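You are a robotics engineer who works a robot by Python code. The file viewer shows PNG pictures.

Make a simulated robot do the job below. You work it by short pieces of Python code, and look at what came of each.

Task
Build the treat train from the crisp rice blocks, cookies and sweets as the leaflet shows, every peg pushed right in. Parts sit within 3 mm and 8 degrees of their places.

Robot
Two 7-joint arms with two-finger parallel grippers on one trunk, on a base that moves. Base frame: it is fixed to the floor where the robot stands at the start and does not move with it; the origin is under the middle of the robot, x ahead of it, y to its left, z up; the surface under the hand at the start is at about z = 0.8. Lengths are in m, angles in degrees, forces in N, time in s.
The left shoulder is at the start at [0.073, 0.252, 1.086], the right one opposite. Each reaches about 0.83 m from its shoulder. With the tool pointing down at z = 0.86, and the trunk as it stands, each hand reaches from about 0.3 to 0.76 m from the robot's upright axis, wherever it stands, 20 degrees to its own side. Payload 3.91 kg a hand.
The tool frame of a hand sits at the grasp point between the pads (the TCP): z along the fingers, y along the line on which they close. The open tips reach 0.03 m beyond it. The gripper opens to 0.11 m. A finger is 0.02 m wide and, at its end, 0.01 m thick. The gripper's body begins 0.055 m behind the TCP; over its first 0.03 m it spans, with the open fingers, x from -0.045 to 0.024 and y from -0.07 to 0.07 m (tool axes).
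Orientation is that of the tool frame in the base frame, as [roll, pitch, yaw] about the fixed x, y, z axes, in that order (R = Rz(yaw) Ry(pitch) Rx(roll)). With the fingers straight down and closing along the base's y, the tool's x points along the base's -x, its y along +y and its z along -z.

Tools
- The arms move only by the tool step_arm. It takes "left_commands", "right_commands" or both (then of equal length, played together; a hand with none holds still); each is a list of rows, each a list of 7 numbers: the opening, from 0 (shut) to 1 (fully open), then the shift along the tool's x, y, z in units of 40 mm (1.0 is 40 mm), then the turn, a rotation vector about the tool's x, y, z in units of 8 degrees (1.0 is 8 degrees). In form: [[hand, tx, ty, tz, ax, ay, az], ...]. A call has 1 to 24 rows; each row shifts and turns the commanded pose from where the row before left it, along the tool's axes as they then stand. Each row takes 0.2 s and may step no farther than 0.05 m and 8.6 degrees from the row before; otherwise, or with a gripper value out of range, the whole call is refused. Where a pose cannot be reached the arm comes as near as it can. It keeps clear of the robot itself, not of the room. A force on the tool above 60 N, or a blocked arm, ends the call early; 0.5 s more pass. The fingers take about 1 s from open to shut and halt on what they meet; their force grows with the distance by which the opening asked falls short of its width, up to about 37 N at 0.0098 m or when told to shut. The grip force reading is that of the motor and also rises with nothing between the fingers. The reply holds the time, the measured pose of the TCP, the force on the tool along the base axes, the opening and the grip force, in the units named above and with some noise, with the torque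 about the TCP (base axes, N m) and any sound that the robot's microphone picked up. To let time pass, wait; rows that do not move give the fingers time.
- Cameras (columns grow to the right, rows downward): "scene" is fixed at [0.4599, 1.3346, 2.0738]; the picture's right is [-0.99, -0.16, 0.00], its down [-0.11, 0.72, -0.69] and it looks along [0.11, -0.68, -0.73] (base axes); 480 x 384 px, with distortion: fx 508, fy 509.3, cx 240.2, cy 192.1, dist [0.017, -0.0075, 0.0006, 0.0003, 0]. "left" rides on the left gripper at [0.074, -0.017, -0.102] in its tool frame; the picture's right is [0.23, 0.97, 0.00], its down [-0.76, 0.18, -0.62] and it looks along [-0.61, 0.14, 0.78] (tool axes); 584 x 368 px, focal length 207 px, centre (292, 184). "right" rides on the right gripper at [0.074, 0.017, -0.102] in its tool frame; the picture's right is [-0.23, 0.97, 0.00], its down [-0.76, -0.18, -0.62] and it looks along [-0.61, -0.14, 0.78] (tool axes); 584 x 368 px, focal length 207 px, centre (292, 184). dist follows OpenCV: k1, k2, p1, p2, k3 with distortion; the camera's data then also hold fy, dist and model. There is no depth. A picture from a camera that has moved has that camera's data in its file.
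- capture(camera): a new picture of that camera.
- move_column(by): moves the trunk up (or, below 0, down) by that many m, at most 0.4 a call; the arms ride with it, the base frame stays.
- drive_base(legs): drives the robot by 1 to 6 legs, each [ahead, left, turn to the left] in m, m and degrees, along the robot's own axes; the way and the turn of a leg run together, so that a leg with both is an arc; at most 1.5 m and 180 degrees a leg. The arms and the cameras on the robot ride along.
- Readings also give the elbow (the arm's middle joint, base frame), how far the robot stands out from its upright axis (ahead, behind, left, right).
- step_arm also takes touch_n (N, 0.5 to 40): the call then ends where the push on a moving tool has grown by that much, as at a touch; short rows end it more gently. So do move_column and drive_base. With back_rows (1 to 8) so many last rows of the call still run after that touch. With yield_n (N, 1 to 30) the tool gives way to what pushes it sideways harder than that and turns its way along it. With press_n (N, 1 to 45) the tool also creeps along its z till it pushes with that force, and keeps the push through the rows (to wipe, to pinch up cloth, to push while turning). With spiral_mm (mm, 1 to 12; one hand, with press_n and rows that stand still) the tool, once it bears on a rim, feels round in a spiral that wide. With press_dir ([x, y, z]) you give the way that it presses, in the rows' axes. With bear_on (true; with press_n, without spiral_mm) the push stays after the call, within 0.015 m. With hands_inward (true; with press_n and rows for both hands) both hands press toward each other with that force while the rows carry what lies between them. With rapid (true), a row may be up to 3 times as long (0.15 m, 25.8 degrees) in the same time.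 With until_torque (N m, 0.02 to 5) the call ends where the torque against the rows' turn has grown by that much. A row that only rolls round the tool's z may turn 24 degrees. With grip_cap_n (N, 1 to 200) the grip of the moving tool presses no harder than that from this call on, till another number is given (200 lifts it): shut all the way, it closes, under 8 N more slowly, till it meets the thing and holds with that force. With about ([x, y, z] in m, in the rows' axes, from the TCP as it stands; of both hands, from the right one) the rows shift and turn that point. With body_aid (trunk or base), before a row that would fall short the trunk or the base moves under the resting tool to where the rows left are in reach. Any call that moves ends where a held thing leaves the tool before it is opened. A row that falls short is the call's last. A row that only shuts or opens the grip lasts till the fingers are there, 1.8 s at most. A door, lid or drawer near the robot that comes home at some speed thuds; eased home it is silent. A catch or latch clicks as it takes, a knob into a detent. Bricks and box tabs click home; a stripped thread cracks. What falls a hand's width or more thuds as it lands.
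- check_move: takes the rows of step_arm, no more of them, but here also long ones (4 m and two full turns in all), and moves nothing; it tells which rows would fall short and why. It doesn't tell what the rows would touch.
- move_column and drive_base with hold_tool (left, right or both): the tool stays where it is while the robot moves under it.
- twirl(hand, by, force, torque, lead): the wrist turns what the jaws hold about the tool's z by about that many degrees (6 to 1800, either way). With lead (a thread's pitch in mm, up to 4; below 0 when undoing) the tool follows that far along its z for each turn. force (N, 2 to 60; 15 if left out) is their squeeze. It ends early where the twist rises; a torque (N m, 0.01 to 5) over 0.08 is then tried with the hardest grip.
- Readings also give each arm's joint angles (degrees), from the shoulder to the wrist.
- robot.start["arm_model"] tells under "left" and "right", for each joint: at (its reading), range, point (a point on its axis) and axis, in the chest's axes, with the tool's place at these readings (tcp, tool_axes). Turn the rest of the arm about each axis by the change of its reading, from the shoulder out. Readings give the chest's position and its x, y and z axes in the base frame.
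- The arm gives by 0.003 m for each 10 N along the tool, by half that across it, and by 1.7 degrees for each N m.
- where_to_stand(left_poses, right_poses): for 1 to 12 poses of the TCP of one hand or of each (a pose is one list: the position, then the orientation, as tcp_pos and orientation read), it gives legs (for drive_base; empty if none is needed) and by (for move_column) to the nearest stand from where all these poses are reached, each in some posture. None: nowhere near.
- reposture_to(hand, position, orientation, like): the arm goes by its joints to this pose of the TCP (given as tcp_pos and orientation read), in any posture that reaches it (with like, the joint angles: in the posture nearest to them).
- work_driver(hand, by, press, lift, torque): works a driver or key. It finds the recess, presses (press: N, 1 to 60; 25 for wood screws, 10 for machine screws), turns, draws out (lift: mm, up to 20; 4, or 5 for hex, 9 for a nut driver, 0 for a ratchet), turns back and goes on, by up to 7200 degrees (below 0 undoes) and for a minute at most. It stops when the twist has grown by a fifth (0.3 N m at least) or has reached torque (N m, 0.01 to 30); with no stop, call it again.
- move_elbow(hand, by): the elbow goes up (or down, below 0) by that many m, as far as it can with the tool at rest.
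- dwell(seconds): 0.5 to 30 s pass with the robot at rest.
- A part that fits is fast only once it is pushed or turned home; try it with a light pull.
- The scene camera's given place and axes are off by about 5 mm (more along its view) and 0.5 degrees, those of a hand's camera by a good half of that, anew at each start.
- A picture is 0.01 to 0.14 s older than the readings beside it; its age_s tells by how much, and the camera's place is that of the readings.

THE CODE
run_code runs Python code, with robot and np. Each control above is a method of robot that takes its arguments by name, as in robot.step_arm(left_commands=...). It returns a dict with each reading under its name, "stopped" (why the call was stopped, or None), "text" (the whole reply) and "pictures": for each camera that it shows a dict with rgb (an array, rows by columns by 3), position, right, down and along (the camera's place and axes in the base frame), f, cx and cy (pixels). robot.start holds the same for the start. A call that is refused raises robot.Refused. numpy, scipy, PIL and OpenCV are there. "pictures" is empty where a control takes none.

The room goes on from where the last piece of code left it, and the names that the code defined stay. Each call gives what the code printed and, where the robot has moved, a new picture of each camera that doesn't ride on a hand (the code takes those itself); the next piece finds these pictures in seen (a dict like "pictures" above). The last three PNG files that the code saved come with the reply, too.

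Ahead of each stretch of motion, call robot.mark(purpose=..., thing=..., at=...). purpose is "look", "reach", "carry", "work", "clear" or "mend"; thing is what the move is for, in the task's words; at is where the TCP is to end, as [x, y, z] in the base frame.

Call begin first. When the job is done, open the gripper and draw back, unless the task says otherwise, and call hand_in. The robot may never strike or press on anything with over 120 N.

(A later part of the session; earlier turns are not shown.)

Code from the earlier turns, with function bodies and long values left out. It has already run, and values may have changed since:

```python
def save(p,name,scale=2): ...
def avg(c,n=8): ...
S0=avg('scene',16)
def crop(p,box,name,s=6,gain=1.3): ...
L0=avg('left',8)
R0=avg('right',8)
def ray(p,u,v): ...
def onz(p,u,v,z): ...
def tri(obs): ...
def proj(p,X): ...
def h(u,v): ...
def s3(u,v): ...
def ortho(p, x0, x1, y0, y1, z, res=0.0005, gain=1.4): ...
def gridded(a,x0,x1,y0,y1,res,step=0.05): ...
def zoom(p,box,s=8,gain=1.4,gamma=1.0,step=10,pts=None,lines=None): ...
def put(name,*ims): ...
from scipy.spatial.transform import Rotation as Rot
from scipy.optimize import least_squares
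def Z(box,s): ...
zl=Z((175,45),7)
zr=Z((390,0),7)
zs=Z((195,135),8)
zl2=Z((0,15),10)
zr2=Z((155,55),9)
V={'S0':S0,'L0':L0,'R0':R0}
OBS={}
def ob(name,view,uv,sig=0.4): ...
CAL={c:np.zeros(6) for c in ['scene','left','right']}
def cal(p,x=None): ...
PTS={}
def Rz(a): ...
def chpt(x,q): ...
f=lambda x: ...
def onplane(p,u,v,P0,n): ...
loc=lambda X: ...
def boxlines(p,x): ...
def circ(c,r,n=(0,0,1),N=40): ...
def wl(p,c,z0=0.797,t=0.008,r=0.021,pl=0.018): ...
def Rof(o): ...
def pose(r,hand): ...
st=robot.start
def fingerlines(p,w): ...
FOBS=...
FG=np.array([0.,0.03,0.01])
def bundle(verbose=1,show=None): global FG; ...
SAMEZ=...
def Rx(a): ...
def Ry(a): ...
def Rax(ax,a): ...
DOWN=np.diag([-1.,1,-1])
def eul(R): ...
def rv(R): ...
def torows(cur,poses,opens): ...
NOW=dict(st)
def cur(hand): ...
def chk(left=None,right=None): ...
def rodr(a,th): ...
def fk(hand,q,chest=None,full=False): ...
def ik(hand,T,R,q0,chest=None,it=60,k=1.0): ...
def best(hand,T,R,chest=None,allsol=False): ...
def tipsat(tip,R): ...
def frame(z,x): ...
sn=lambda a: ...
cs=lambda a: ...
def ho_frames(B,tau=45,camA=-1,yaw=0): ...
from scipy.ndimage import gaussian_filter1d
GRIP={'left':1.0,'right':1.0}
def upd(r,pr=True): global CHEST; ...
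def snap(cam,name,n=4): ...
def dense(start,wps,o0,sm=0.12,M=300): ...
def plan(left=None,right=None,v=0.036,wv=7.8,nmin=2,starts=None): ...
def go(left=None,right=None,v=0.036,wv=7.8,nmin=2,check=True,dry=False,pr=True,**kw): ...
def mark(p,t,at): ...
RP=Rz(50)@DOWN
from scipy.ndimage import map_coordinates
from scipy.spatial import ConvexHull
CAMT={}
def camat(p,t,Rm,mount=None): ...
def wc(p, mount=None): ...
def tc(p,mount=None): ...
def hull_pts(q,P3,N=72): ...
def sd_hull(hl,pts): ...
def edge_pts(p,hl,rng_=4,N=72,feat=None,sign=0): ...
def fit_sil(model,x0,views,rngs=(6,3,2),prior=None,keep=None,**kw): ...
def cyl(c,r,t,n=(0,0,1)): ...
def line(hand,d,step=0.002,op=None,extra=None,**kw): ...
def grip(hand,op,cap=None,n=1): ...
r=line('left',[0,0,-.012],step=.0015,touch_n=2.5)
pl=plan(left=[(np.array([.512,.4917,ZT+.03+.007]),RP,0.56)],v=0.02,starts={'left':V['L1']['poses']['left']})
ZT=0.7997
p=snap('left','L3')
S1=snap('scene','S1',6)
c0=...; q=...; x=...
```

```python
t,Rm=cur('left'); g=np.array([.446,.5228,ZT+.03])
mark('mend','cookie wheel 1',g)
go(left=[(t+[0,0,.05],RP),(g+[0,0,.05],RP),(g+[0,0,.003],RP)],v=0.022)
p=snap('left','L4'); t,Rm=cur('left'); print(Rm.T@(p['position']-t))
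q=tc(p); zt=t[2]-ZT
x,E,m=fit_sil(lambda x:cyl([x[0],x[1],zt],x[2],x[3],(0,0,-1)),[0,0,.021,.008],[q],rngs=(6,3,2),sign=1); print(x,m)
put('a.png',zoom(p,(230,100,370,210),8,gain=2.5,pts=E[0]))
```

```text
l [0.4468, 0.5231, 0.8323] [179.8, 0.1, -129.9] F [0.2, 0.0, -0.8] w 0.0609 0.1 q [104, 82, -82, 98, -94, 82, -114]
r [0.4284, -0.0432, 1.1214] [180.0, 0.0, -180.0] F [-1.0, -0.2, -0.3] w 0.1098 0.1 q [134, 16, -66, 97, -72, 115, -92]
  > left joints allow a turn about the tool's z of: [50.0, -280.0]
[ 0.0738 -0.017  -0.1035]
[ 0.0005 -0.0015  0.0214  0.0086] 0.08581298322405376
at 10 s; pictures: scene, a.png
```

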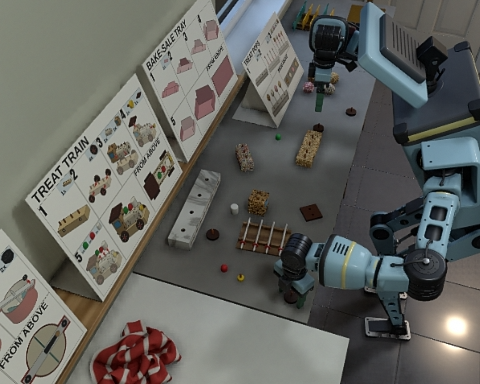

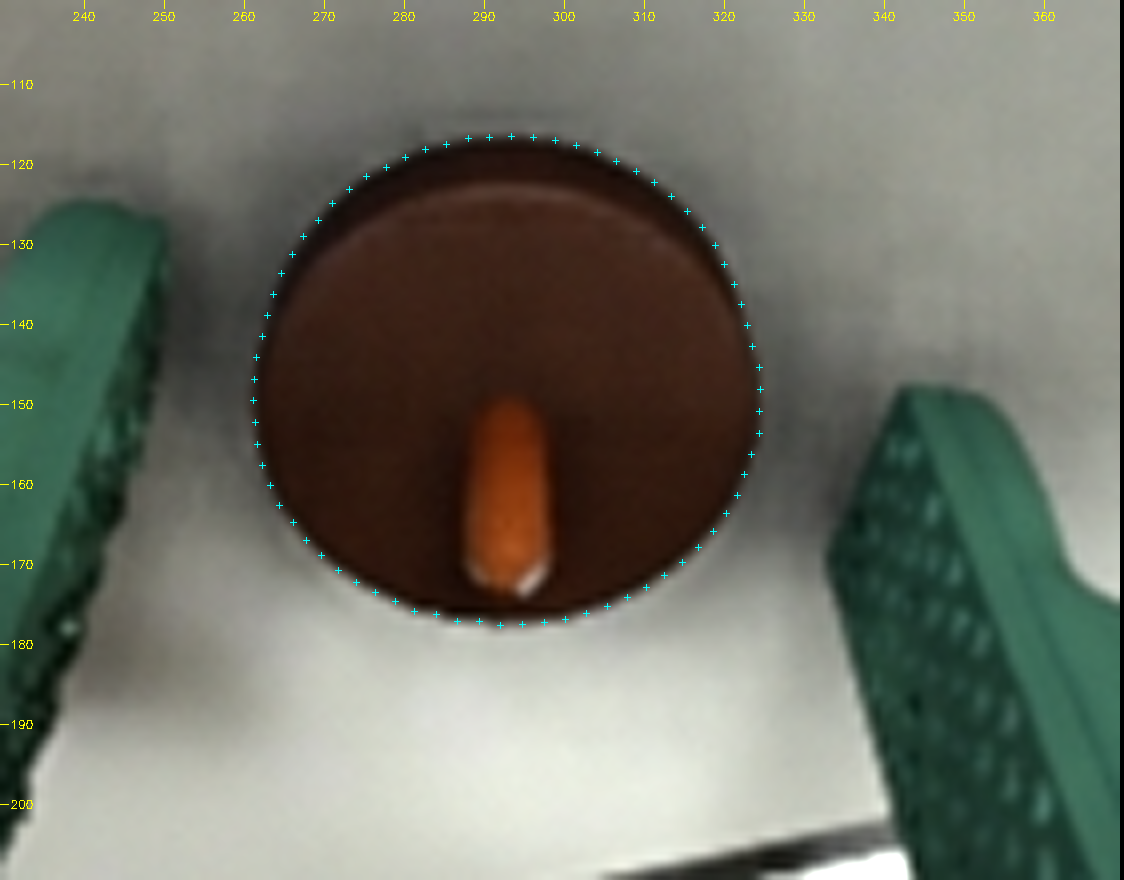

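```python
t,Rm=cur('left')
r=upd(robot.step_arm(left_commands=[[0.45,0,-0.001/.04,0.0018/.04,0,0,0],[0,0,0,0,0,0,0]],grip_cap_n=25)); GRIP['left']=0
p=snap('left','L5'); t,Rm=cur('left'); print(Rm.T@(p['position']-t))
q=tc(p); zt=t[2]-ZT
x,E,m=fit_sil(lambda x:cyl([x[0],x[1],zt],x[2],x[3],(0,0,-1)),[0,0,.021,.008],[q],rngs=(4,3,2),sign=1,keep=lambda i,e:np.abs(e[:,0]-295)<26); print(zt,x,m)
put('a.png',zoom(p,(230,100,370,210),8,gain=2.5,pts=E[0]))
```

```text
l [0.4477, 0.5225, 0.8311] [179.8, 0.2, -130.2] F [-0.5, -0.4, 0.4] w 0.0406 22.0 q [103, 82, -82, 98, -94, 82, -114]
r [0.4283, -0.0432, 1.1215] [180.0, 0.0, -180.0] F [-0.3, -0.2, 0.4] w 0.1098 0.0 q [134, 16, -66, 97, -72, 115, -92]
  > left joints allow a turn about the tool's z of: [50.0, -280.0]
[ 0.0736 -0.0166 -0.1036]
0.031399999999999983 [0.0007 0.0002 0.0212 0.0089] 0.09809488154139567
at 11 s; pictures: scene, a.png
```

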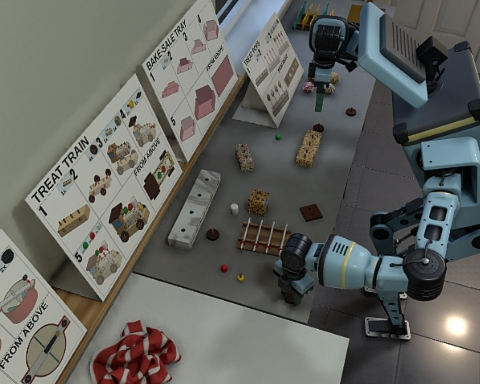

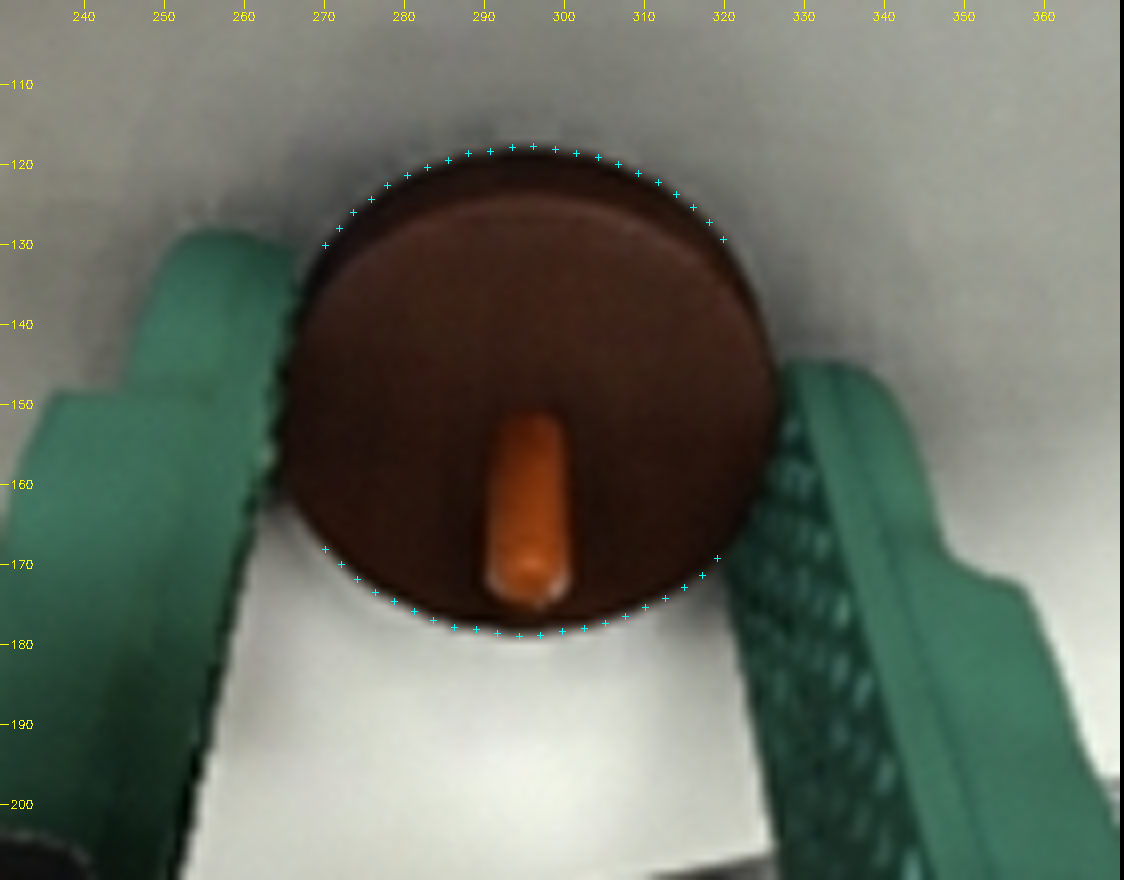

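```python
def slerpR(A,B,f): return A@Rot.from_rotvec(rv(A.T@B)*f).as_matrix()
RA,RB=ho_frames('right'); Hp=np.array([.48,-.08,.92])
tA=Hp-RA[:,2]*.027; tB=Hp-RB@np.array([.007,0,.022])
t,Rm=cur('left')
mark('carry','cookie wheel 1',tA)
viaL=(np.array([.43,.17,.92]),slerpR(Rm,RA,.65))
viaR=(np.array([.40,-.14,.925]),Rz(-15)@DOWN,0.58)
go(left=[(t+[0,-.01,.06],Rm),viaL],right=[viaR],v=0.04)
pL=snap('left','L6');pR=snap('right','R1')
for p in (pL,pR):
    t,Rm=p['poses'][p['cam']]; print(Rm.T@(p['position']-t),Rm.T@p['right'],Rm.T@p['along'],fk(p['cam'],NOW[p['cam']+'_joint angles'])[0]-t)
save(pL,'a.png');save(pR,'b.png')
```

```text
l [0.4296, 0.1722, 0.9232] [-150.1, -4.6, -162.6] F [-0.5, -0.8, 0.0] w 0.0406 22.4 q [108, 61, -76, 127, -84, 67, -98]
r [0.4003, -0.1428, 0.9248] [179.9, 0.0, 165.1] F [0.3, -0.2, -0.3] w 0.0686 0.0 q [125, 41, -90, 126, -85, 90, -80]
  > left joints allow a turn about the tool's z of: [70.0, -270.0]
  > right joints allow a turn about the tool's z of: [250.0, -90.0]
[ 0.0749 -0.0191 -0.1019] [0.2274 0.9738 0.001 ] [-0.6057  0.1407  0.7831] [ 0.0006 -0.0013  0.0008]
[ 0.0731  0.016  -0.1036] [-0.2253  0.9743  0.0016] [-0.606  -0.1415  0.7828] [0.0005 0.0003 0.0013]
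at 14 s; pictures: scene, a.png, b.png
```

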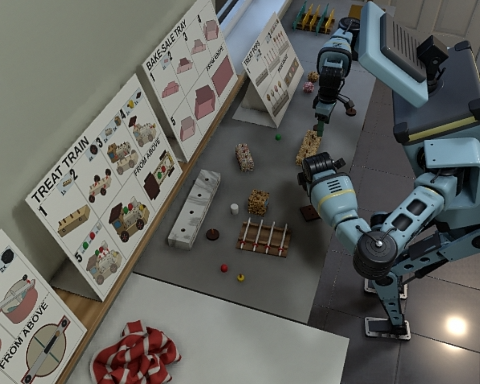

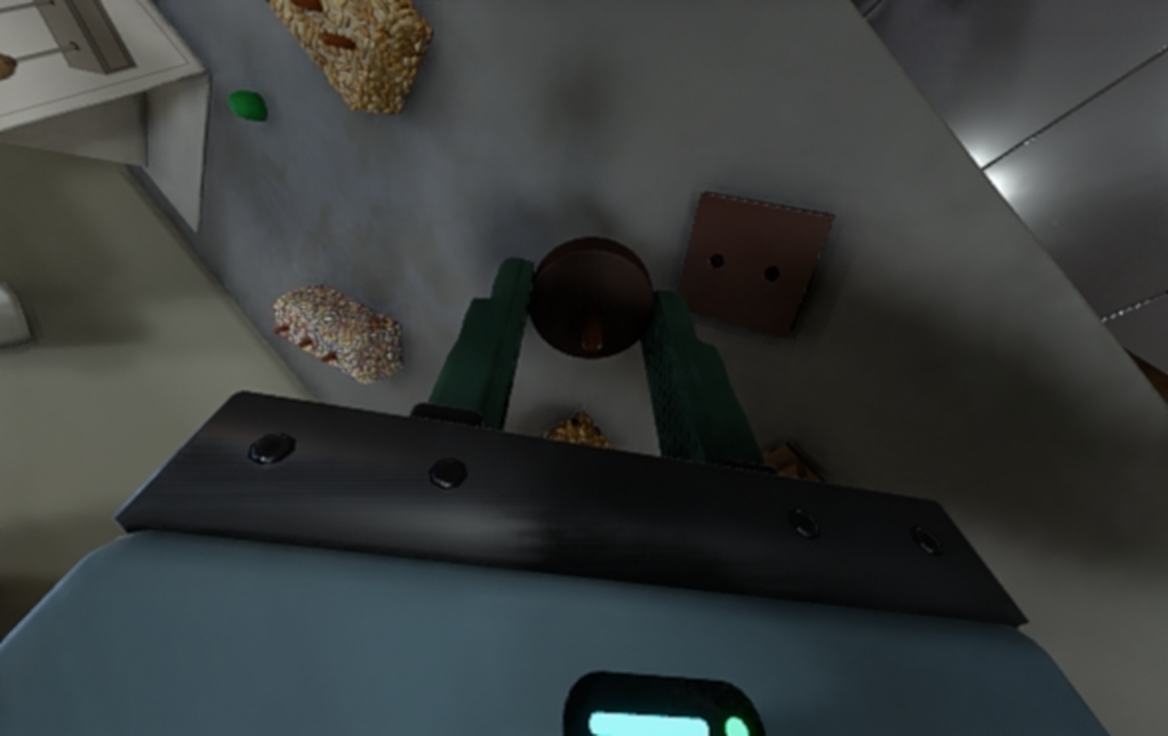

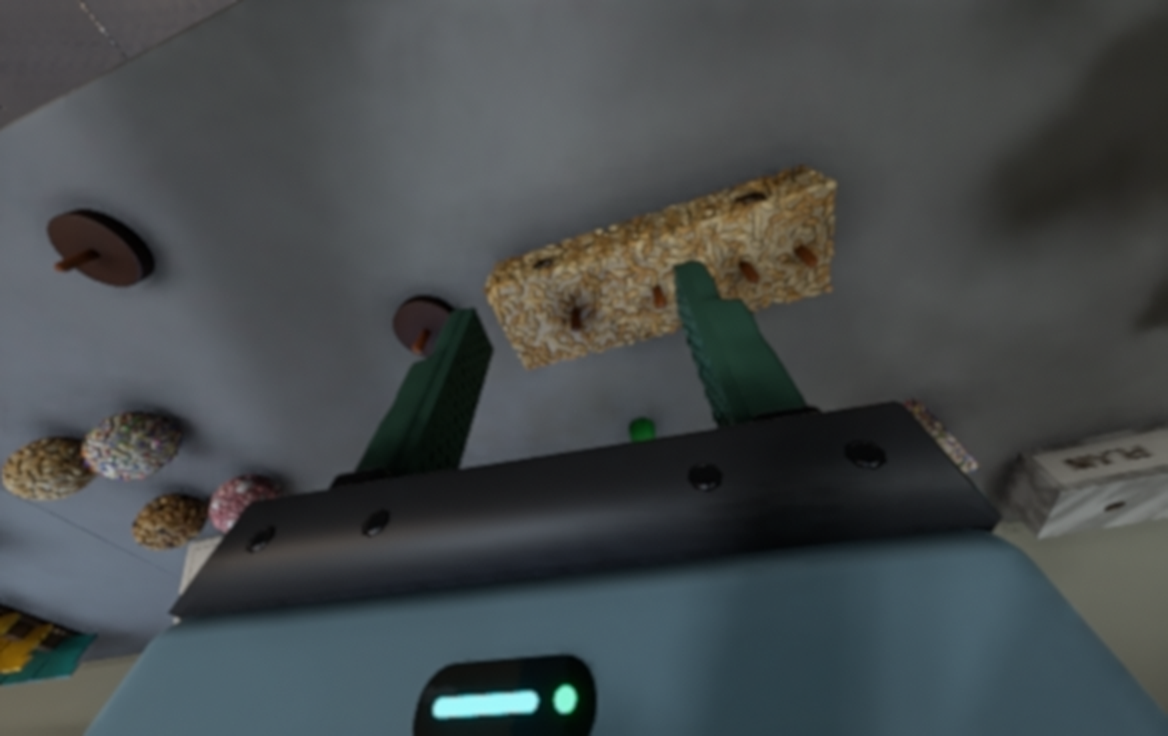

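```python
r=upd(robot.dwell(seconds=0.5))
pL=snap('left','L6');pR=snap('right','R1',8)
for p in (pL,pR):
    t,Rm=p['poses'][p['cam']]; print(Rm.T@(p['position']-t),Rm.T@p['right'],Rm.T@p['along'],fk(p['cam'],NOW[p['cam']+'_joint angles'])[0]-t)
put('a.png',zoom(pR,(190,70,430,200),6,gain=1.7))
put('b.png',zoom(pL,(105,0,225,70),7,gain=2),zoom(pL,(330,85,430,180),7,gain=3))
put('c.png',zoom(pL,(125,130,215,200),8,gain=2),zoom(pR,(15,95,90,155),9,gain=2.5))
```

```text
l [0.4296, 0.1723, 0.923] [-150.1, -4.7, -162.6] F [0.4, -0.1, -0.6] w 0.0406 21.8 q [108, 61, -76, 127, -84, 67, -98]
r [0.4003, -0.1429, 0.9247] [179.9, 0.0, 165.1] F [-0.1, 0.1, 0.1] w 0.0637 0.1 q [125, 41, -90, 126, -85, 90, -80]
[ 0.075  -0.0192 -0.1019] [0.2269 0.9739 0.0005] [-0.6069  0.141   0.7822] [ 0.0004 -0.0014  0.0003]
[ 0.073   0.016  -0.1036] [-0.2253  0.9743  0.0015] [-0.6059 -0.1414  0.7829] [0.0003 0.0003 0.0009]
at 15 s; pictures: scene, a.png, b.png, c.png
```

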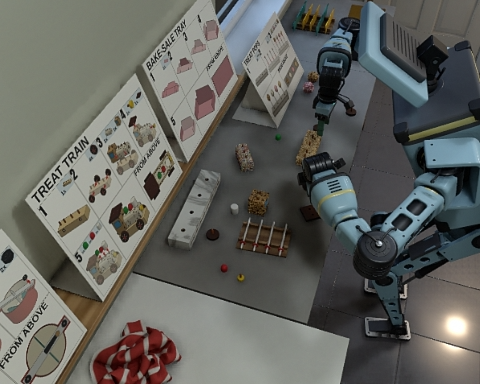

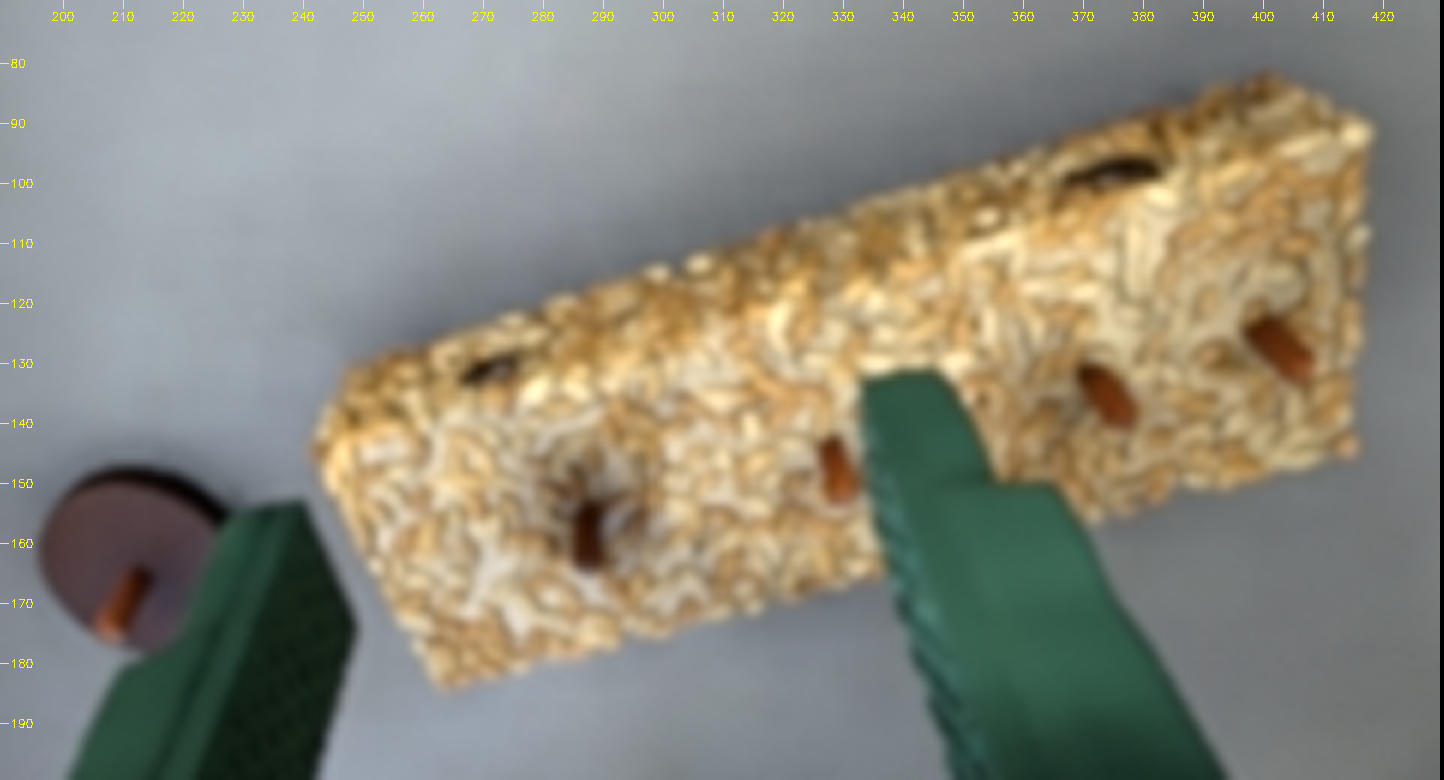

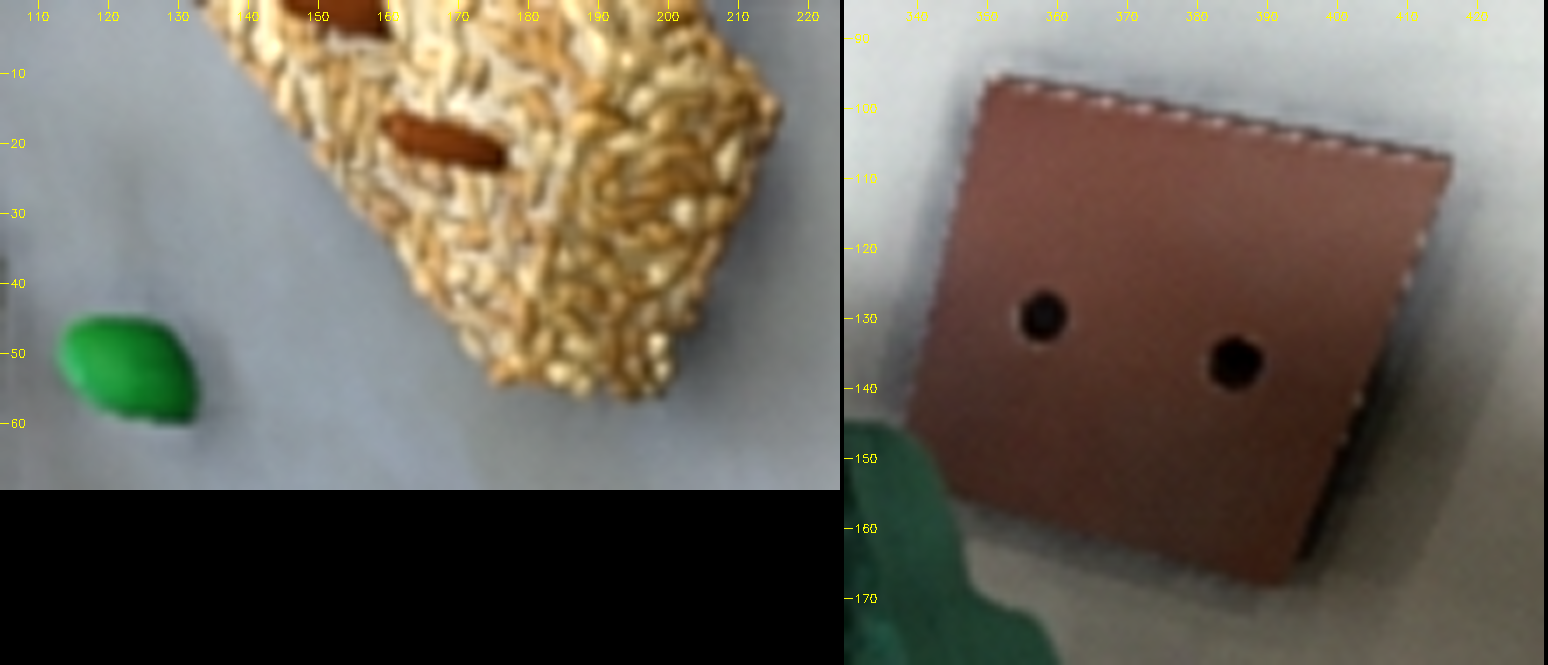

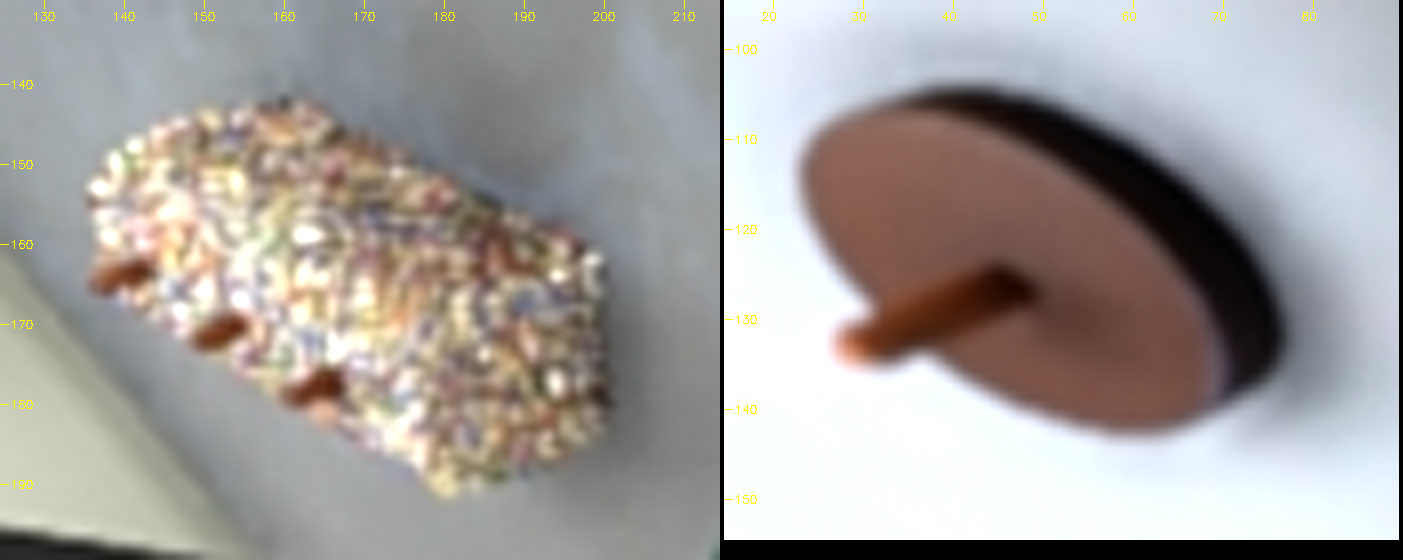

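```python
put('a.png',zoom(V['L2'],(0,0,230,210),4,gain=2),zoom(V['L3'],(0,0,160,210),4,gain=2))
put('b.png',zoom(V['L4'],(0,0,290,220),5,gain=2))
put('c.png',zoom(V['R1'],(490,190,584,280),6,gain=2),zoom(V['R0'],(355,175,420,220),6,gain=2),zoom(S0,(160,165,225,255),8))
```

```text
at 15 s; pictures: a.png, b.png, c.png
```

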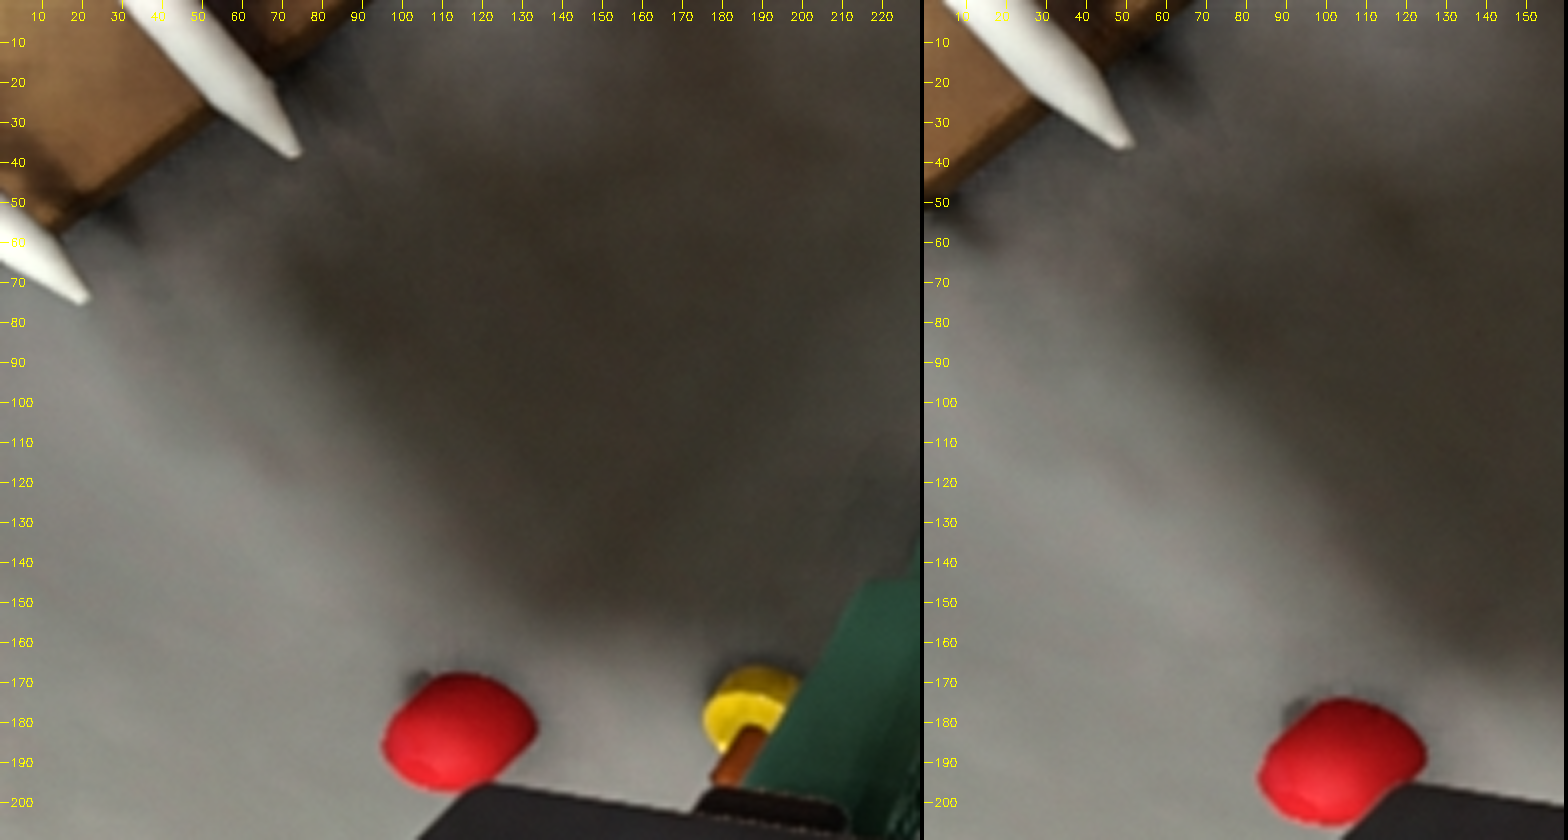

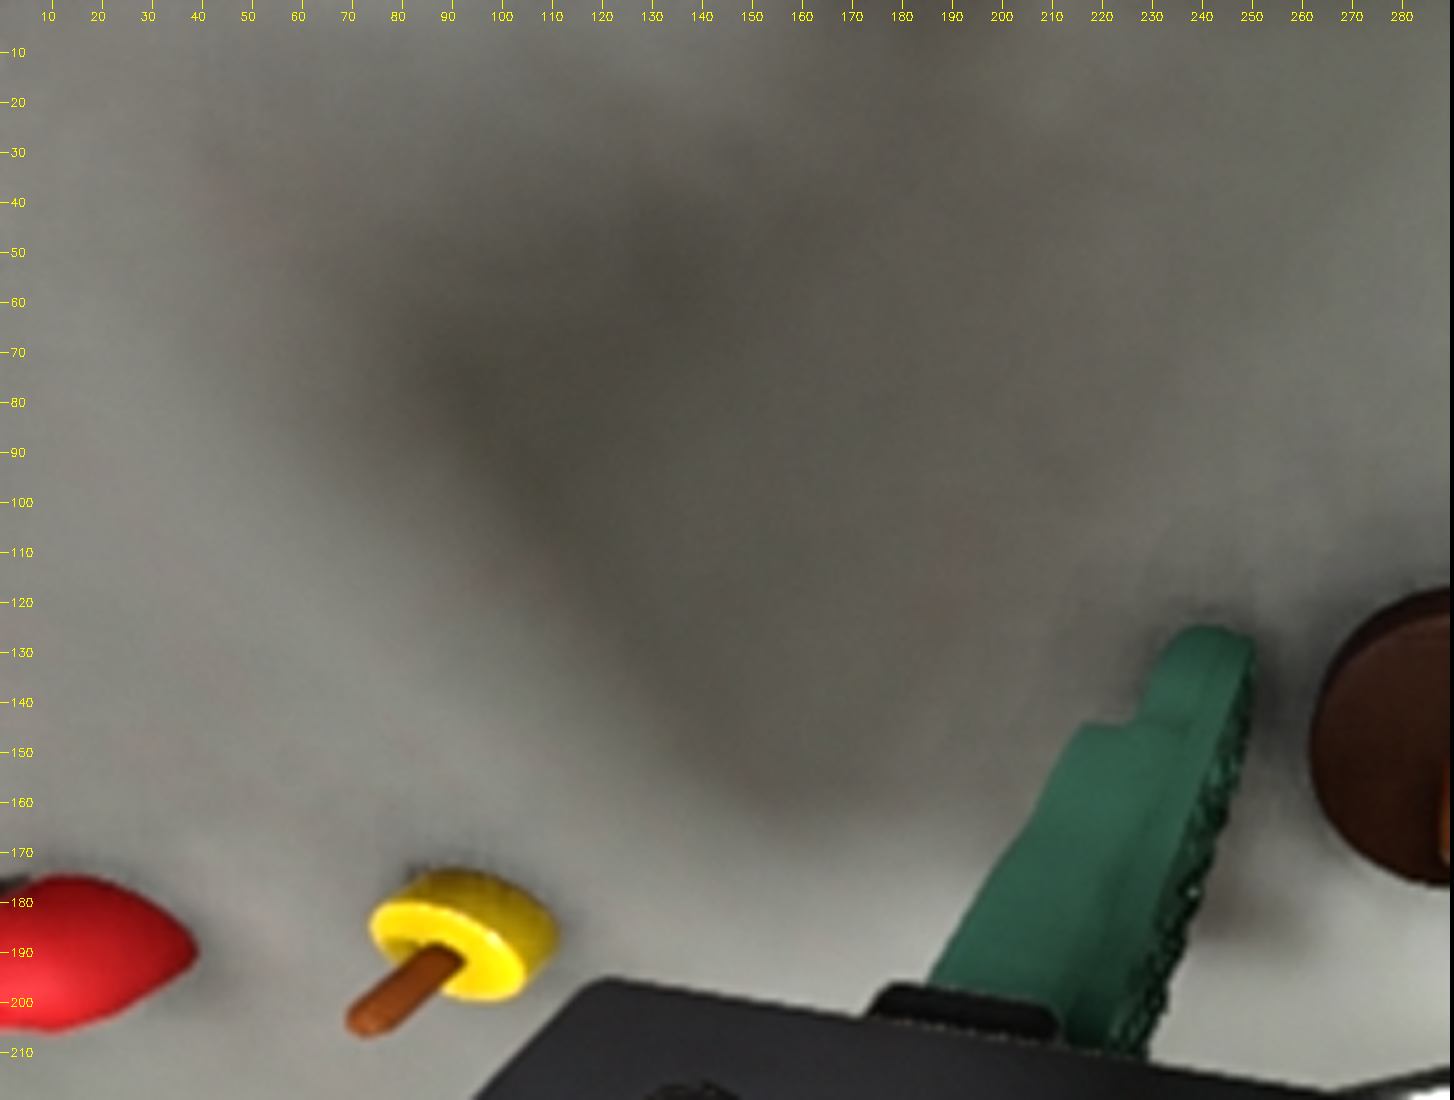

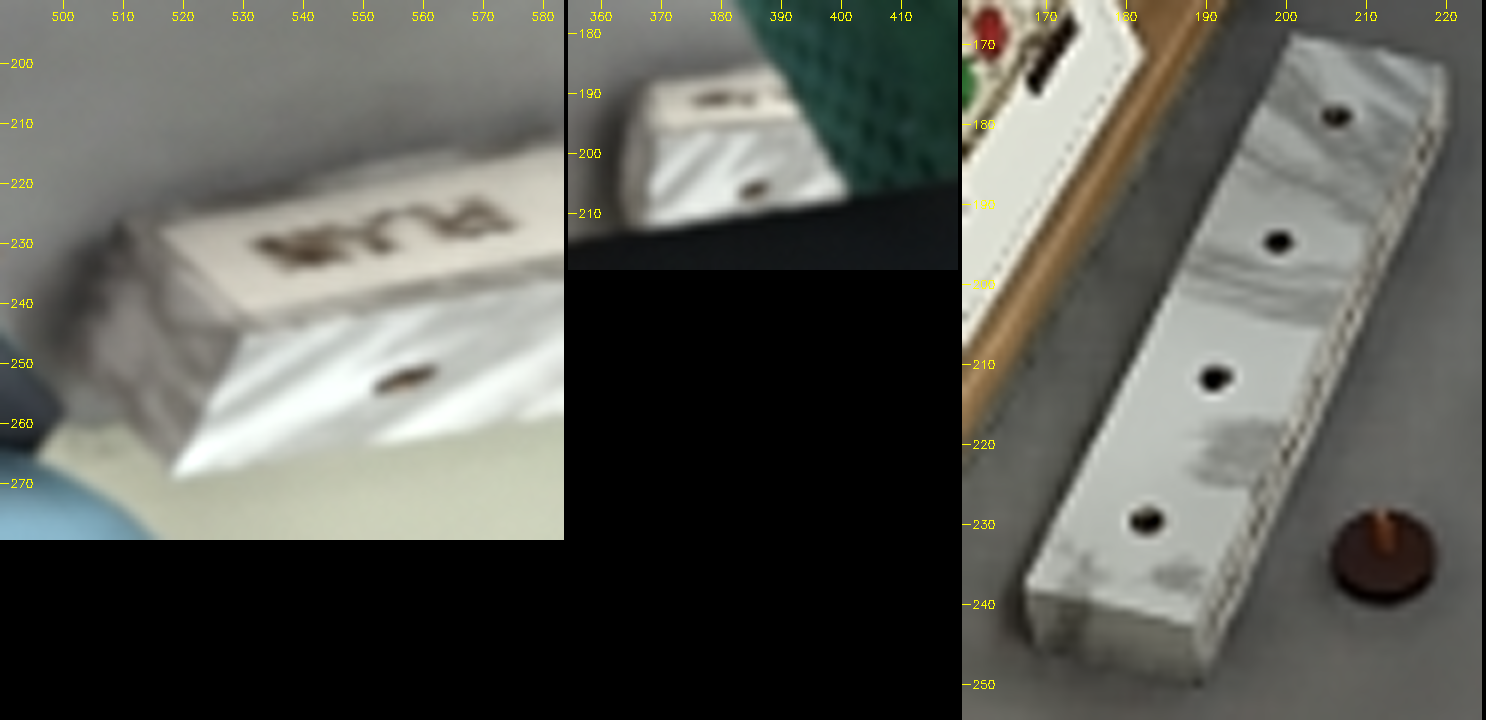

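```python
NOM={'left':(np.array([.0737,-.017,-.102]),None),'right':(np.array([.0737,.017,-.102]),None)}
def ortho3(M): U,_,Vt=np.linalg.svd(M); return U@Vt
al=np.array([-.606,.1415,.7828]); rt=np.array([.227,.9739,0])
NOM['left']=(NOM['left'][0],ortho3(np.stack([rt,np.cross(al,rt),al],1)))
al=al*[1,-1,1]; rt=rt*[-1,1,1]
NOM['right']=(NOM['right'][0],ortho3(np.stack([rt,np.cross(al,rt),al],1)))
def toolcam(p):
    mp,mR=NOM[p['cam']]; Rm=ortho3(np.stack([p['right'],p['down'],p['along']],1))@mR.T
    return p['position']-Rm@mp,Rm
def toolpose(p,lam):
    t0,R0_=p['poses'][p['cam']]; t1,R1_=toolcam(p); return t0+lam*(t1-t0),slerpR(R0_,R1_,lam)
z=Z((0,0),6); ob('st4t','L1',z(582,366));ob('st3t','L1',z(832,208));ob('ring4','L1',z(392,146),1.0)
z=Z((0,0),4); ob('st4t','L2',z(83,299));ob('st3t','L2',z(295,153));ob('st3t','L3',z(1125-924,145))
ob('st4t','L0',zl(843,1043),.6);ob('st3t','L0',zl(881,953),.6);ob('st4t','R0',zr(917,853),.6);ob('st3t','R0',zr(997,712),.6)
z=Z((105,0),7); ob('cp1tip','L6',z(389,126),.7);ob('cp1base','L6',z(497,160),1.0);ob('green','L6',z(128,368),1.0)
z=Z((330,85),7); ob('roofh1','L6',z(1043-844,316),.2);ob('roofh2','L6',z(1235-844,362),.2)
z=Z((190,70),6)
for n,xy in dict(cp1base=(1262,332),cp1tip=(1298,366),cp2base=(1094,378),cp2tip=(1123,413),cp3base=(833,450),cp3tip=(842,490),cp4base=(591,517),cp4tip=(588,556),w3tip=(110,628),holeR=(1113,174),holeF=(492,369)).items(): ob(n,'R1',z(*xy),.6)
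ob('holeR','L0',zl2(310,314),.6); ob('holeR','R0',zr2(1118,177),.8); ob('holeF','R0',zr2(560,210),.8)
ob('cp3base','R0',zr2(865,355),.6);ob('cp4base','R0',zr2(651,375),.6);ob('cp3tip','R0',zr2(860,378),.6);ob('cp4tip','R0',zr2(635,394),.6)
z=Z((15,95),9); ob('w4tip','R1',z(855-724,345),.7); ob('w4tip','R0',(54.7,33),.7); ob('w4tip','S1',Z((200,100),6)(910,50),.7)
ob('mh1','R1',Z((490,190),6)(407,380),.4);ob('mh1','R0',Z((355,175),6)(753-568,190),.3);ob('mh1','S0',Z((160,165),8)(1336-962,117),.2)
ob('mc1','R1',Z((490,190),6)(172,478),.6);ob('mc1','S0',Z((160,165),8)(1290-962,33),.4)
ob('cc','L0',h(976,115),.6);ob('cc','L1',h(1131,261),.6);ob('cc','S0',s3(1046,1016),.4)
ob('lampbase','L4',Z((0,0),5)(441,958),.8);ob('lamptip','L4',Z((0,0),5)(364,1022),.6);ob('lamptip','L0',zl(1129,1068),.6);ob('lamptip','S0',zs(366,1116),.6)
ob('lampbase','L0',zl(1126,1044),.6);ob('lampbase','S0',zs(366,1137),.6)
def wheelobs(n,v,uv,rngs=(5,3,2),keep=None,sig=.25):
    q=wc(V[v]); c0=onz(q,*uv,ZT+.009)
    x,E,m=fit_sil(lambda x:cyl([x[0],x[1],ZT],x[2],.009),[c0[0],c0[1],.021],[q],rngs=rngs,sign=1,keep=keep)
    ob(n,v,proj(q,[x[0],x[1],ZT+.0045])[0],sig); print(n,v,x,round(m,2))
for a in [('w4','R0',(66.5,33.5)),('w4','R1',(47,126.5)),('w4','S1',(351,111.5)),('w3','R0',(178,94)),('w3','S1',(318,127.5)),('w1','L0',(354.5,164)),('w1','L1',(294,123)),('w1','S0',(269.5,284.5)),
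          ('w1b','L2',(400,143)),('w1b','L3',(404,152)),('w1b','L4',(293,151)),('w1b','S1',(290.5,295.5)),('w2','S0',(212,234)),('w2','R0',(473,164.5))]: wheelobs(*a,rngs=(3,2,2) if a[1][0]=='S' else (6,3,2))
a=Z((230,100),8)
FOBS+=[('L4',1,1,.0609)+a(903,385),('L4',1,-1,.0609)+a(824,556),('R1',-1,1,.0637)+Z((190,70),6)(303,500),('R1',-1,-1,.0637)+Z((190,70),6)(359,630),('R1',1,1,.0637)+Z((190,70),6)(861,377)]
XC={'scene':CAL['scene'].copy()}
for hd in('left','right'): XC[hd]=np.concatenate([CAMT[hd][0]-NOM[hd][0],rv(NOM[hd][1].T@CAMT[hd][1])])
def mnt(hd,x): return NOM[hd][0]+x[:3],NOM[hd][1]@Rot.from_rotvec(x[3:6]).as_matrix()
FIXZ={}
def bundle2(lam,verbose=1,commit=False,show=()):
    global FG
    names=[n for n in OBS if len(OBS[n])>=2]; idx={n:i for i,n in enumerate(names)}; cams=['scene','left','right']
    byview={v:[(i,)+OBS[n][v] for i,n in enumerate(names) if v in OBS[n]] for v in V}; byview={v:np.array(a) for v,a in byview.items() if a}
    TP={v:toolpose(V[v],lam) for v in V if V[v]['cam']!='scene'}
    def camq(v,C,M): p=V[v]; return cal(p,C['scene']) if p['cam']=='scene' else camat(p,*TP[v],M[p['cam']])
    M0={hd:mnt(hd,XC[hd]) for hd in cams[1:]}
    X0=[tri([(camq(v,XC,M0),o[0],o[1]) for v,o in OBS[n].items()])[0] for n in names]
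    def res(x):
        C={c:x[6*i:6*i+6] for i,c in enumerate(cams)}; g=x[18:21]; zt=x[21]; X=x[22:].reshape(-1,3); out=[]; M={hd:mnt(hd,C[hd]) for hd in cams[1:]}
        for v,a in byview.items(): out.append(((proj(camq(v,C,M),X[a[:,0].astype(int)])-a[:,1:3])/a[:,3:4]).ravel())
        out.append(C['scene']/np.array([.005,.005,.01,.009,.009,.009]))
        for c in cams[1:]: out.append(C[c]/np.array([.003,.003,.003,.005,.005,.005]))
        for v,sy,sx,w,u,vv in FOBS: out.append((proj(tc(V[v],M[V[v]['cam']]),np.array([sx*g[2],sy*(w/2+g[0]),g[1]]))[0]-[u,vv])/.6)
        out.append((g-[0,.03,.01])/np.array([.0015,.001,.0007]))
        for grp in SAMEZ:
            z=np.array([X[idx[n],2] for n in grp if n in idx])
            if len(z)>1: out.append((z-z.mean())/0.0005)
        out.append(np.array([X[idx[n],2]-zt-.0045 for n in('w1','w1b','w2','w3','w4')])/.0003)
        out.append([(TP['L3'][0][2]-.03-zt)/.0005])
        return np.concatenate(out)
    s=least_squares(res,np.concatenate([XC[c] for c in cams]+[FG,[ZT]]+X0),loss='soft_l1',f_scale=2,x_scale=0.001,max_nfev=25)
    C={c:s.x[6*i:6*i+6] for i,c in enumerate(cams)}; M={hd:mnt(hd,C[hd]) for hd in cams[1:]}; X=s.x[22:].reshape(-1,3)
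    print('lam',lam,'cost',round(s.cost,1),'n',len(s.fun),'zt',round(s.x[21],4),'finger',s.x[18:21],[(np.round(C[c][:3]*1000,1).tolist(),np.round(np.degrees(C[c][3:]),2).tolist()) for c in cams])
    if commit:
        XC.update(C); CAL['scene']=C['scene']; CAMT.update(M); FG=s.x[18:21]; PTS.update(zip(names,X))
    if verbose>1:
        for n,x in zip(names,X):
            if not show or n in show: print(n,x,{v:np.round(proj(camq(v,C,M),x)[0]-o[:2],1).tolist() for v,o in OBS[n].items()})
    return s
for lam in (0,0.5,1,1.5): bundle2(lam)
```

```text
w4 R0 [ 0.2881 -0.3823  0.0205] 0.11
w4 R1 [ 0.2887 -0.3827  0.0207] 0.1
w4 S1 [ 0.2874 -0.3852  0.0208] 0.01
w3 R0 [ 0.4127 -0.2572  0.0206] 0.1
w3 S1 [ 0.4114 -0.2612  0.0206] 0.19
w1 L0 [0.5126 0.4932 0.0206] 0.09
w1 L1 [0.5124 0.4926 0.0211] 0.1
w1 S0 [0.5104 0.4887 0.0208] 0.05
w1b L2 [0.4456 0.5235 0.0216] 0.1
w1b L3 [0.4459 0.5227 0.0214] 0.09
w1b L4 [0.4475 0.5217 0.0213] 0.1
w1b S1 [0.4457 0.5164 0.021 ] 0.09
w2 S0 [0.7134 0.3295 0.0209] 0.1
w2 R0 [0.7165 0.3355 0.0201] 0.1
lam 0 cost 74.5 n 349 zt 0.7993 finger [0.001  0.032  0.0096] [([2.8, -2.4, 6.3], [0.28, -0.38, -0.22]), ([-4.8, -2.0, 7.2], [-0.25, 0.33, -0.06]), ([0.1, 3.3, 5.2], [-0.2, -0.08, 0.08])]
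lam 0.5 cost 67.4 n 349 zt 0.8005 finger [0.0013 0.0317 0.0096] [([1.8, -1.4, 8.3], [0.35, -0.32, -0.2]), ([-3.9, -1.6, 6.2], [-0.41, 0.16, -0.15]), ([-0.2, 3.1, 3.4], [0.18, -0.04, 0.1])]
lam 1 cost 92.0 n 349 zt 0.802 finger [0.0016 0.031  0.0097] [([0.8, -0.5, 9.6], [0.41, -0.26, -0.19]), ([-3.0, -1.2, 5.1], [-0.57, -0.01, -0.25]), ([-0.5, 2.9, 1.5], [0.55, 0.02, 0.12])]
lam 1.5 cost 137.5 n 349 zt 0.8039 finger [0.0019 0.0301 0.0097] [([-0.2, 0.1, 10.7], [0.48, -0.21, -0.19]), ([-2.2, -0.9, 3.5], [-0.74, -0.16, -0.35]), ([-0.7, 2.5, -0.9], [0.91, 0.1, 0.14])]
at 15 s; pictures: none, as the robot has not moved
```

```python
LAM=0.35
DV={}
def bundle3(show=None,lam=LAM):
    global FG,ZT
    names=[n for n in OBS if len(OBS[n])>=2]; idx={n:i for i,n in enumerate(names)}; cams=['scene','left','right']
    byview={v:[(i,)+OBS[n][v] for i,n in enumerate(names) if v in OBS[n]] for v in V}; byview={v:np.array(a) for v,a in byview.items() if a}
    hv=[v for v in byview if V[v]['cam']!='scene']; TP={v:toolpose(V[v],lam) for v in hv}; nv=len(hv)
    def camq(v,C,M,D):
        p=V[v]
        if p['cam']=='scene': return cal(p,C['scene'])
        d=D[hv.index(v)]; return camat(p,TP[v][0]+d[:3],Rot.from_rotvec(d[3:]).as_matrix()@TP[v][1],M[p['cam']])
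    M0={hd:mnt(hd,XC[hd]) for hd in cams[1:]}; D0=np.array([DV.get(v,np.zeros(6)) for v in hv])
    X0=[tri([(camq(v,XC,M0,D0),o[0],o[1]) for v,o in OBS[n].items()])[0] for n in names]
    def un(x):
        C={c:x[6*i:6*i+6] for i,c in enumerate(cams)}; return C,x[18:21],x[21],x[22:22+6*nv].reshape(-1,6),x[22+6*nv:].reshape(-1,3),{hd:mnt(hd,C[hd]) for hd in cams[1:]}
    def res(x):
        C,g,zt,D,X,M=un(x); out=[]
        for v,a in byview.items(): out.append(((proj(camq(v,C,M,D),X[a[:,0].astype(int)])-a[:,1:3])/a[:,3:4]).ravel())
        out.append(C['scene']/np.array([.005,.005,.01,.009,.009,.009]))
        for c in cams[1:]: out.append(C[c]/np.array([.003,.003,.003,.005,.005,.005]))
        out.append((D/np.array([.0009]*3+[.0015]*3)).ravel())
        for v,sy,sx,w,u,vv in FOBS: out.append((proj(tc(V[v],M[V[v]['cam']]),np.array([sx*g[2],sy*(w/2+g[0]),g[1]]))[0]-[u,vv])/.6)
        out.append((g-[0,.03,.01])/np.array([.0015,.0015,.0007]))
        for grp in SAMEZ:
            z=np.array([X[idx[n],2] for n in grp if n in idx])
            if len(z)>1: out.append((z-z.mean())/0.0005)
        out.append(np.array([X[idx[n],2]-zt-.0045 for n in('w1','w1b','w2','w3','w4')])/.0003)
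        out.append([(TP['L3'][0][2]+D[hv.index('L3'),2]-g[1]-zt)/.0003])
        return np.concatenate(out)
    s=least_squares(res,np.concatenate([XC[c] for c in cams]+[FG,[ZT],D0.ravel()]+X0),loss='soft_l1',f_scale=2,x_scale=0.001,max_nfev=25)
    C,g,zt,D,X,M=un(s.x); sd=np.sqrt(np.diag(np.linalg.inv(s.jac.T@s.jac)))
    print('cost',round(s.cost,1),'n',len(s.fun),'zt',round(zt,4),'finger',g,sd[18:22])
    for i,c in enumerate(cams): print(c,np.round(C[c][:3]*1000,1),np.round(np.degrees(C[c][3:]),2),np.round(sd[6*i:6*i+3]*1000,1))
    XC.update(C); CAL['scene']=C['scene']; CAMT.update(M); FG=g; ZT=zt; PTS.update(zip(names,X)); DV.update(zip(hv,D))
    print({v:np.round(d[:3]*1000,1).tolist() for v,d in zip(hv,D)})
    for n,x in zip(names,X):
        if show is None or any(n.startswith(k) for k in show): print(n,x-[0,0,zt],{v:np.round(proj(camq(v,C,M,D),x)[0]-o[:2],1).tolist() for v,o in OBS[n].items()})
def wc(p):
    if p['cam']=='scene': return cal(p)
    t,Rm=toolpose(p,LAM); d=next((DV[v] for v in DV if V[v] is p),np.zeros(6))
    return camat(p,t+d[:3],Rot.from_rotvec(d[3:]).as_matrix()@Rm)
SAMEZ+=[['cp1base','cp2base','cp3base','cp4base'],['holeR','holeF']]
bundle3(show=['cp','hole','w','lamp','roof','green'])
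```

```text
cost 38.1 n 403 zt 0.801 finger [0.001  0.0295 0.0096] [0.0003 0.0012 0.0001 0.0013]
scene [ 0.5 -2.2  4.2] [ 0.32 -0.3  -0.29] [3.4 3.6 3.6]
left [-4.8 -1.5  4.6] [-0.22  0.2  -0.14] [0.5 0.4 1.2]
right [-0.7  3.   2.3] [ 0.15 -0.05  0.04] [0.6 0.4 1.3]
{'L0': [0.1, 0.7, 0.3], 'R0': [-0.0, 0.1, 0.7], 'L1': [-0.1, 0.5, 0.0], 'L2': [0.0, -0.8, -0.4], 'L3': [0.0, -0.2, 0.3], 'L4': [-0.4, 0.2, -0.1], 'L6': [0.5, -0.8, -0.7], 'R1': [-0.2, 0.1, -0.2]}
roofh1 [0.4175 0.1762 0.0082] {'L0': [0.2, 0.2], 'R0': [-0.1, -0.3], 'S0': [-0.1, 0.0], 'L6': [-0.0, -0.0]}
roofh2 [0.4057 0.1994 0.0081] {'L0': [0.1, -0.1], 'R0': [0.1, -0.0], 'S0': [-0.0, -0.1], 'L6': [-0.0, -0.0]}
cp1tip [ 0.4524 -0.0509  0.0469] {'L0': [-0.0, 0.3], 'R0': [0.1, -0.3], 'S0': [0.4, -0.7], 'L6': [0.5, -0.2], 'R1': [-0.1, 0.3]}
cp2tip [ 0.4479 -0.076   0.0469] {'L0': [0.2, -0.1], 'R0': [-0.3, -0.2], 'S0': [0.4, -0.4], 'R1': [0.1, 0.3]}
cp1base [ 0.4534 -0.0499  0.0307] {'L0': [-0.3, 0.1], 'R0': [0.3, 0.3], 'S0': [-0.3, 0.2], 'L6': [-0.1, 0.2], 'R1': [-0.1, -0.6]}
cp2base [ 0.4487 -0.076   0.031 ] {'L0': [0.0, -0.2], 'R0': [0.1, 0.4], 'S0': [-0.2, 0.4], 'R1': [-0.1, -0.3]}
w3tip [ 0.4128 -0.2576  0.028 ] {'R0': [0.1, -0.1], 'S0': [0.3, -0.2], 'R1': [0.0, 0.3]}
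w1tip [0.5123 0.4921 0.0281] {'L0': [-0.0, -0.1], 'S0': [-0.1, 0.1]}
w2tip [0.7143 0.3322 0.028 ] {'R0': [-0.0, 0.1], 'S0': [0.2, 0.2]}
green [ 0.562  -0.1759  0.0064] {'R0': [-0.0, 0.0], 'S0': [0.1, 0.1], 'L0': [-0.3, 0.2], 'L6': [0.2, 0.0]}
cp3base [ 0.4407 -0.1191  0.0309] {'R1': [-0.2, -0.3], 'R0': [0.2, 0.5]}
cp3tip [ 0.4399 -0.119   0.0467] {'R1': [0.4, -0.0], 'R0': [-0.8, 0.0]}
cp4base [ 0.4334 -0.1623  0.0308] {'R1': [0.1, 0.1], 'R0': [-0.1, -0.2]}
cp4tip [ 0.432  -0.1615  0.0467] {'R1': [0.4, 0.3], 'R0': [-0.5, -0.6]}
holeR [ 0.4228 -0.0628  0.0202] {'R1': [0.1, -0.0], 'L0': [-0.1, -0.1], 'R0': [0.0, 0.2]}
holeF [ 0.4043 -0.1668  0.0203] {'R1': [-0.5, -0.0], 'R0': [2.1, 0.1]}
w4tip [ 0.2882 -0.3812  0.028 ] {'R1': [-0.2, -0.1], 'R0': [0.4, 0.2], 'S1': [0.4, -0.9]}
lampbase [0.6005 0.481  0.0098] {'L4': [0.0, 0.2], 'L0': [-0.1, -0.3], 'S0': [-0.1, -0.1]}
lamptip [0.6006 0.4807 0.0236] {'L4': [0.0, -0.1], 'L0': [0.3, 0.1], 'S0': [-0.1, -0.3]}
w4 [ 0.289  -0.381   0.0045] {'R0': [-0.1, -0.0], 'R1': [0.0, -0.0], 'S1': [-0.1, 0.0]}
w3 [ 0.413  -0.2565  0.0045] {'R0': [-0.0, 0.0], 'S1': [-0.1, 0.1]}
w1 [0.5121 0.4929 0.0045] {'L0': [-0.1, -0.1], 'L1': [0.1, 0.0], 'S0': [-0.1, -0.1]}
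w1b [0.4468 0.521  0.0046] {'L2': [-0.0, 0.0], 'L3': [-0.0, -0.0], 'L4': [0.0, 0.0], 'S1': [0.0, 0.1]}
w2 [0.7155 0.3332 0.0045] {'S0': [-0.0, -0.0], 'R0': [0.0, -0.0]}
at 15 s; pictures: none, as the robot has not moved
```

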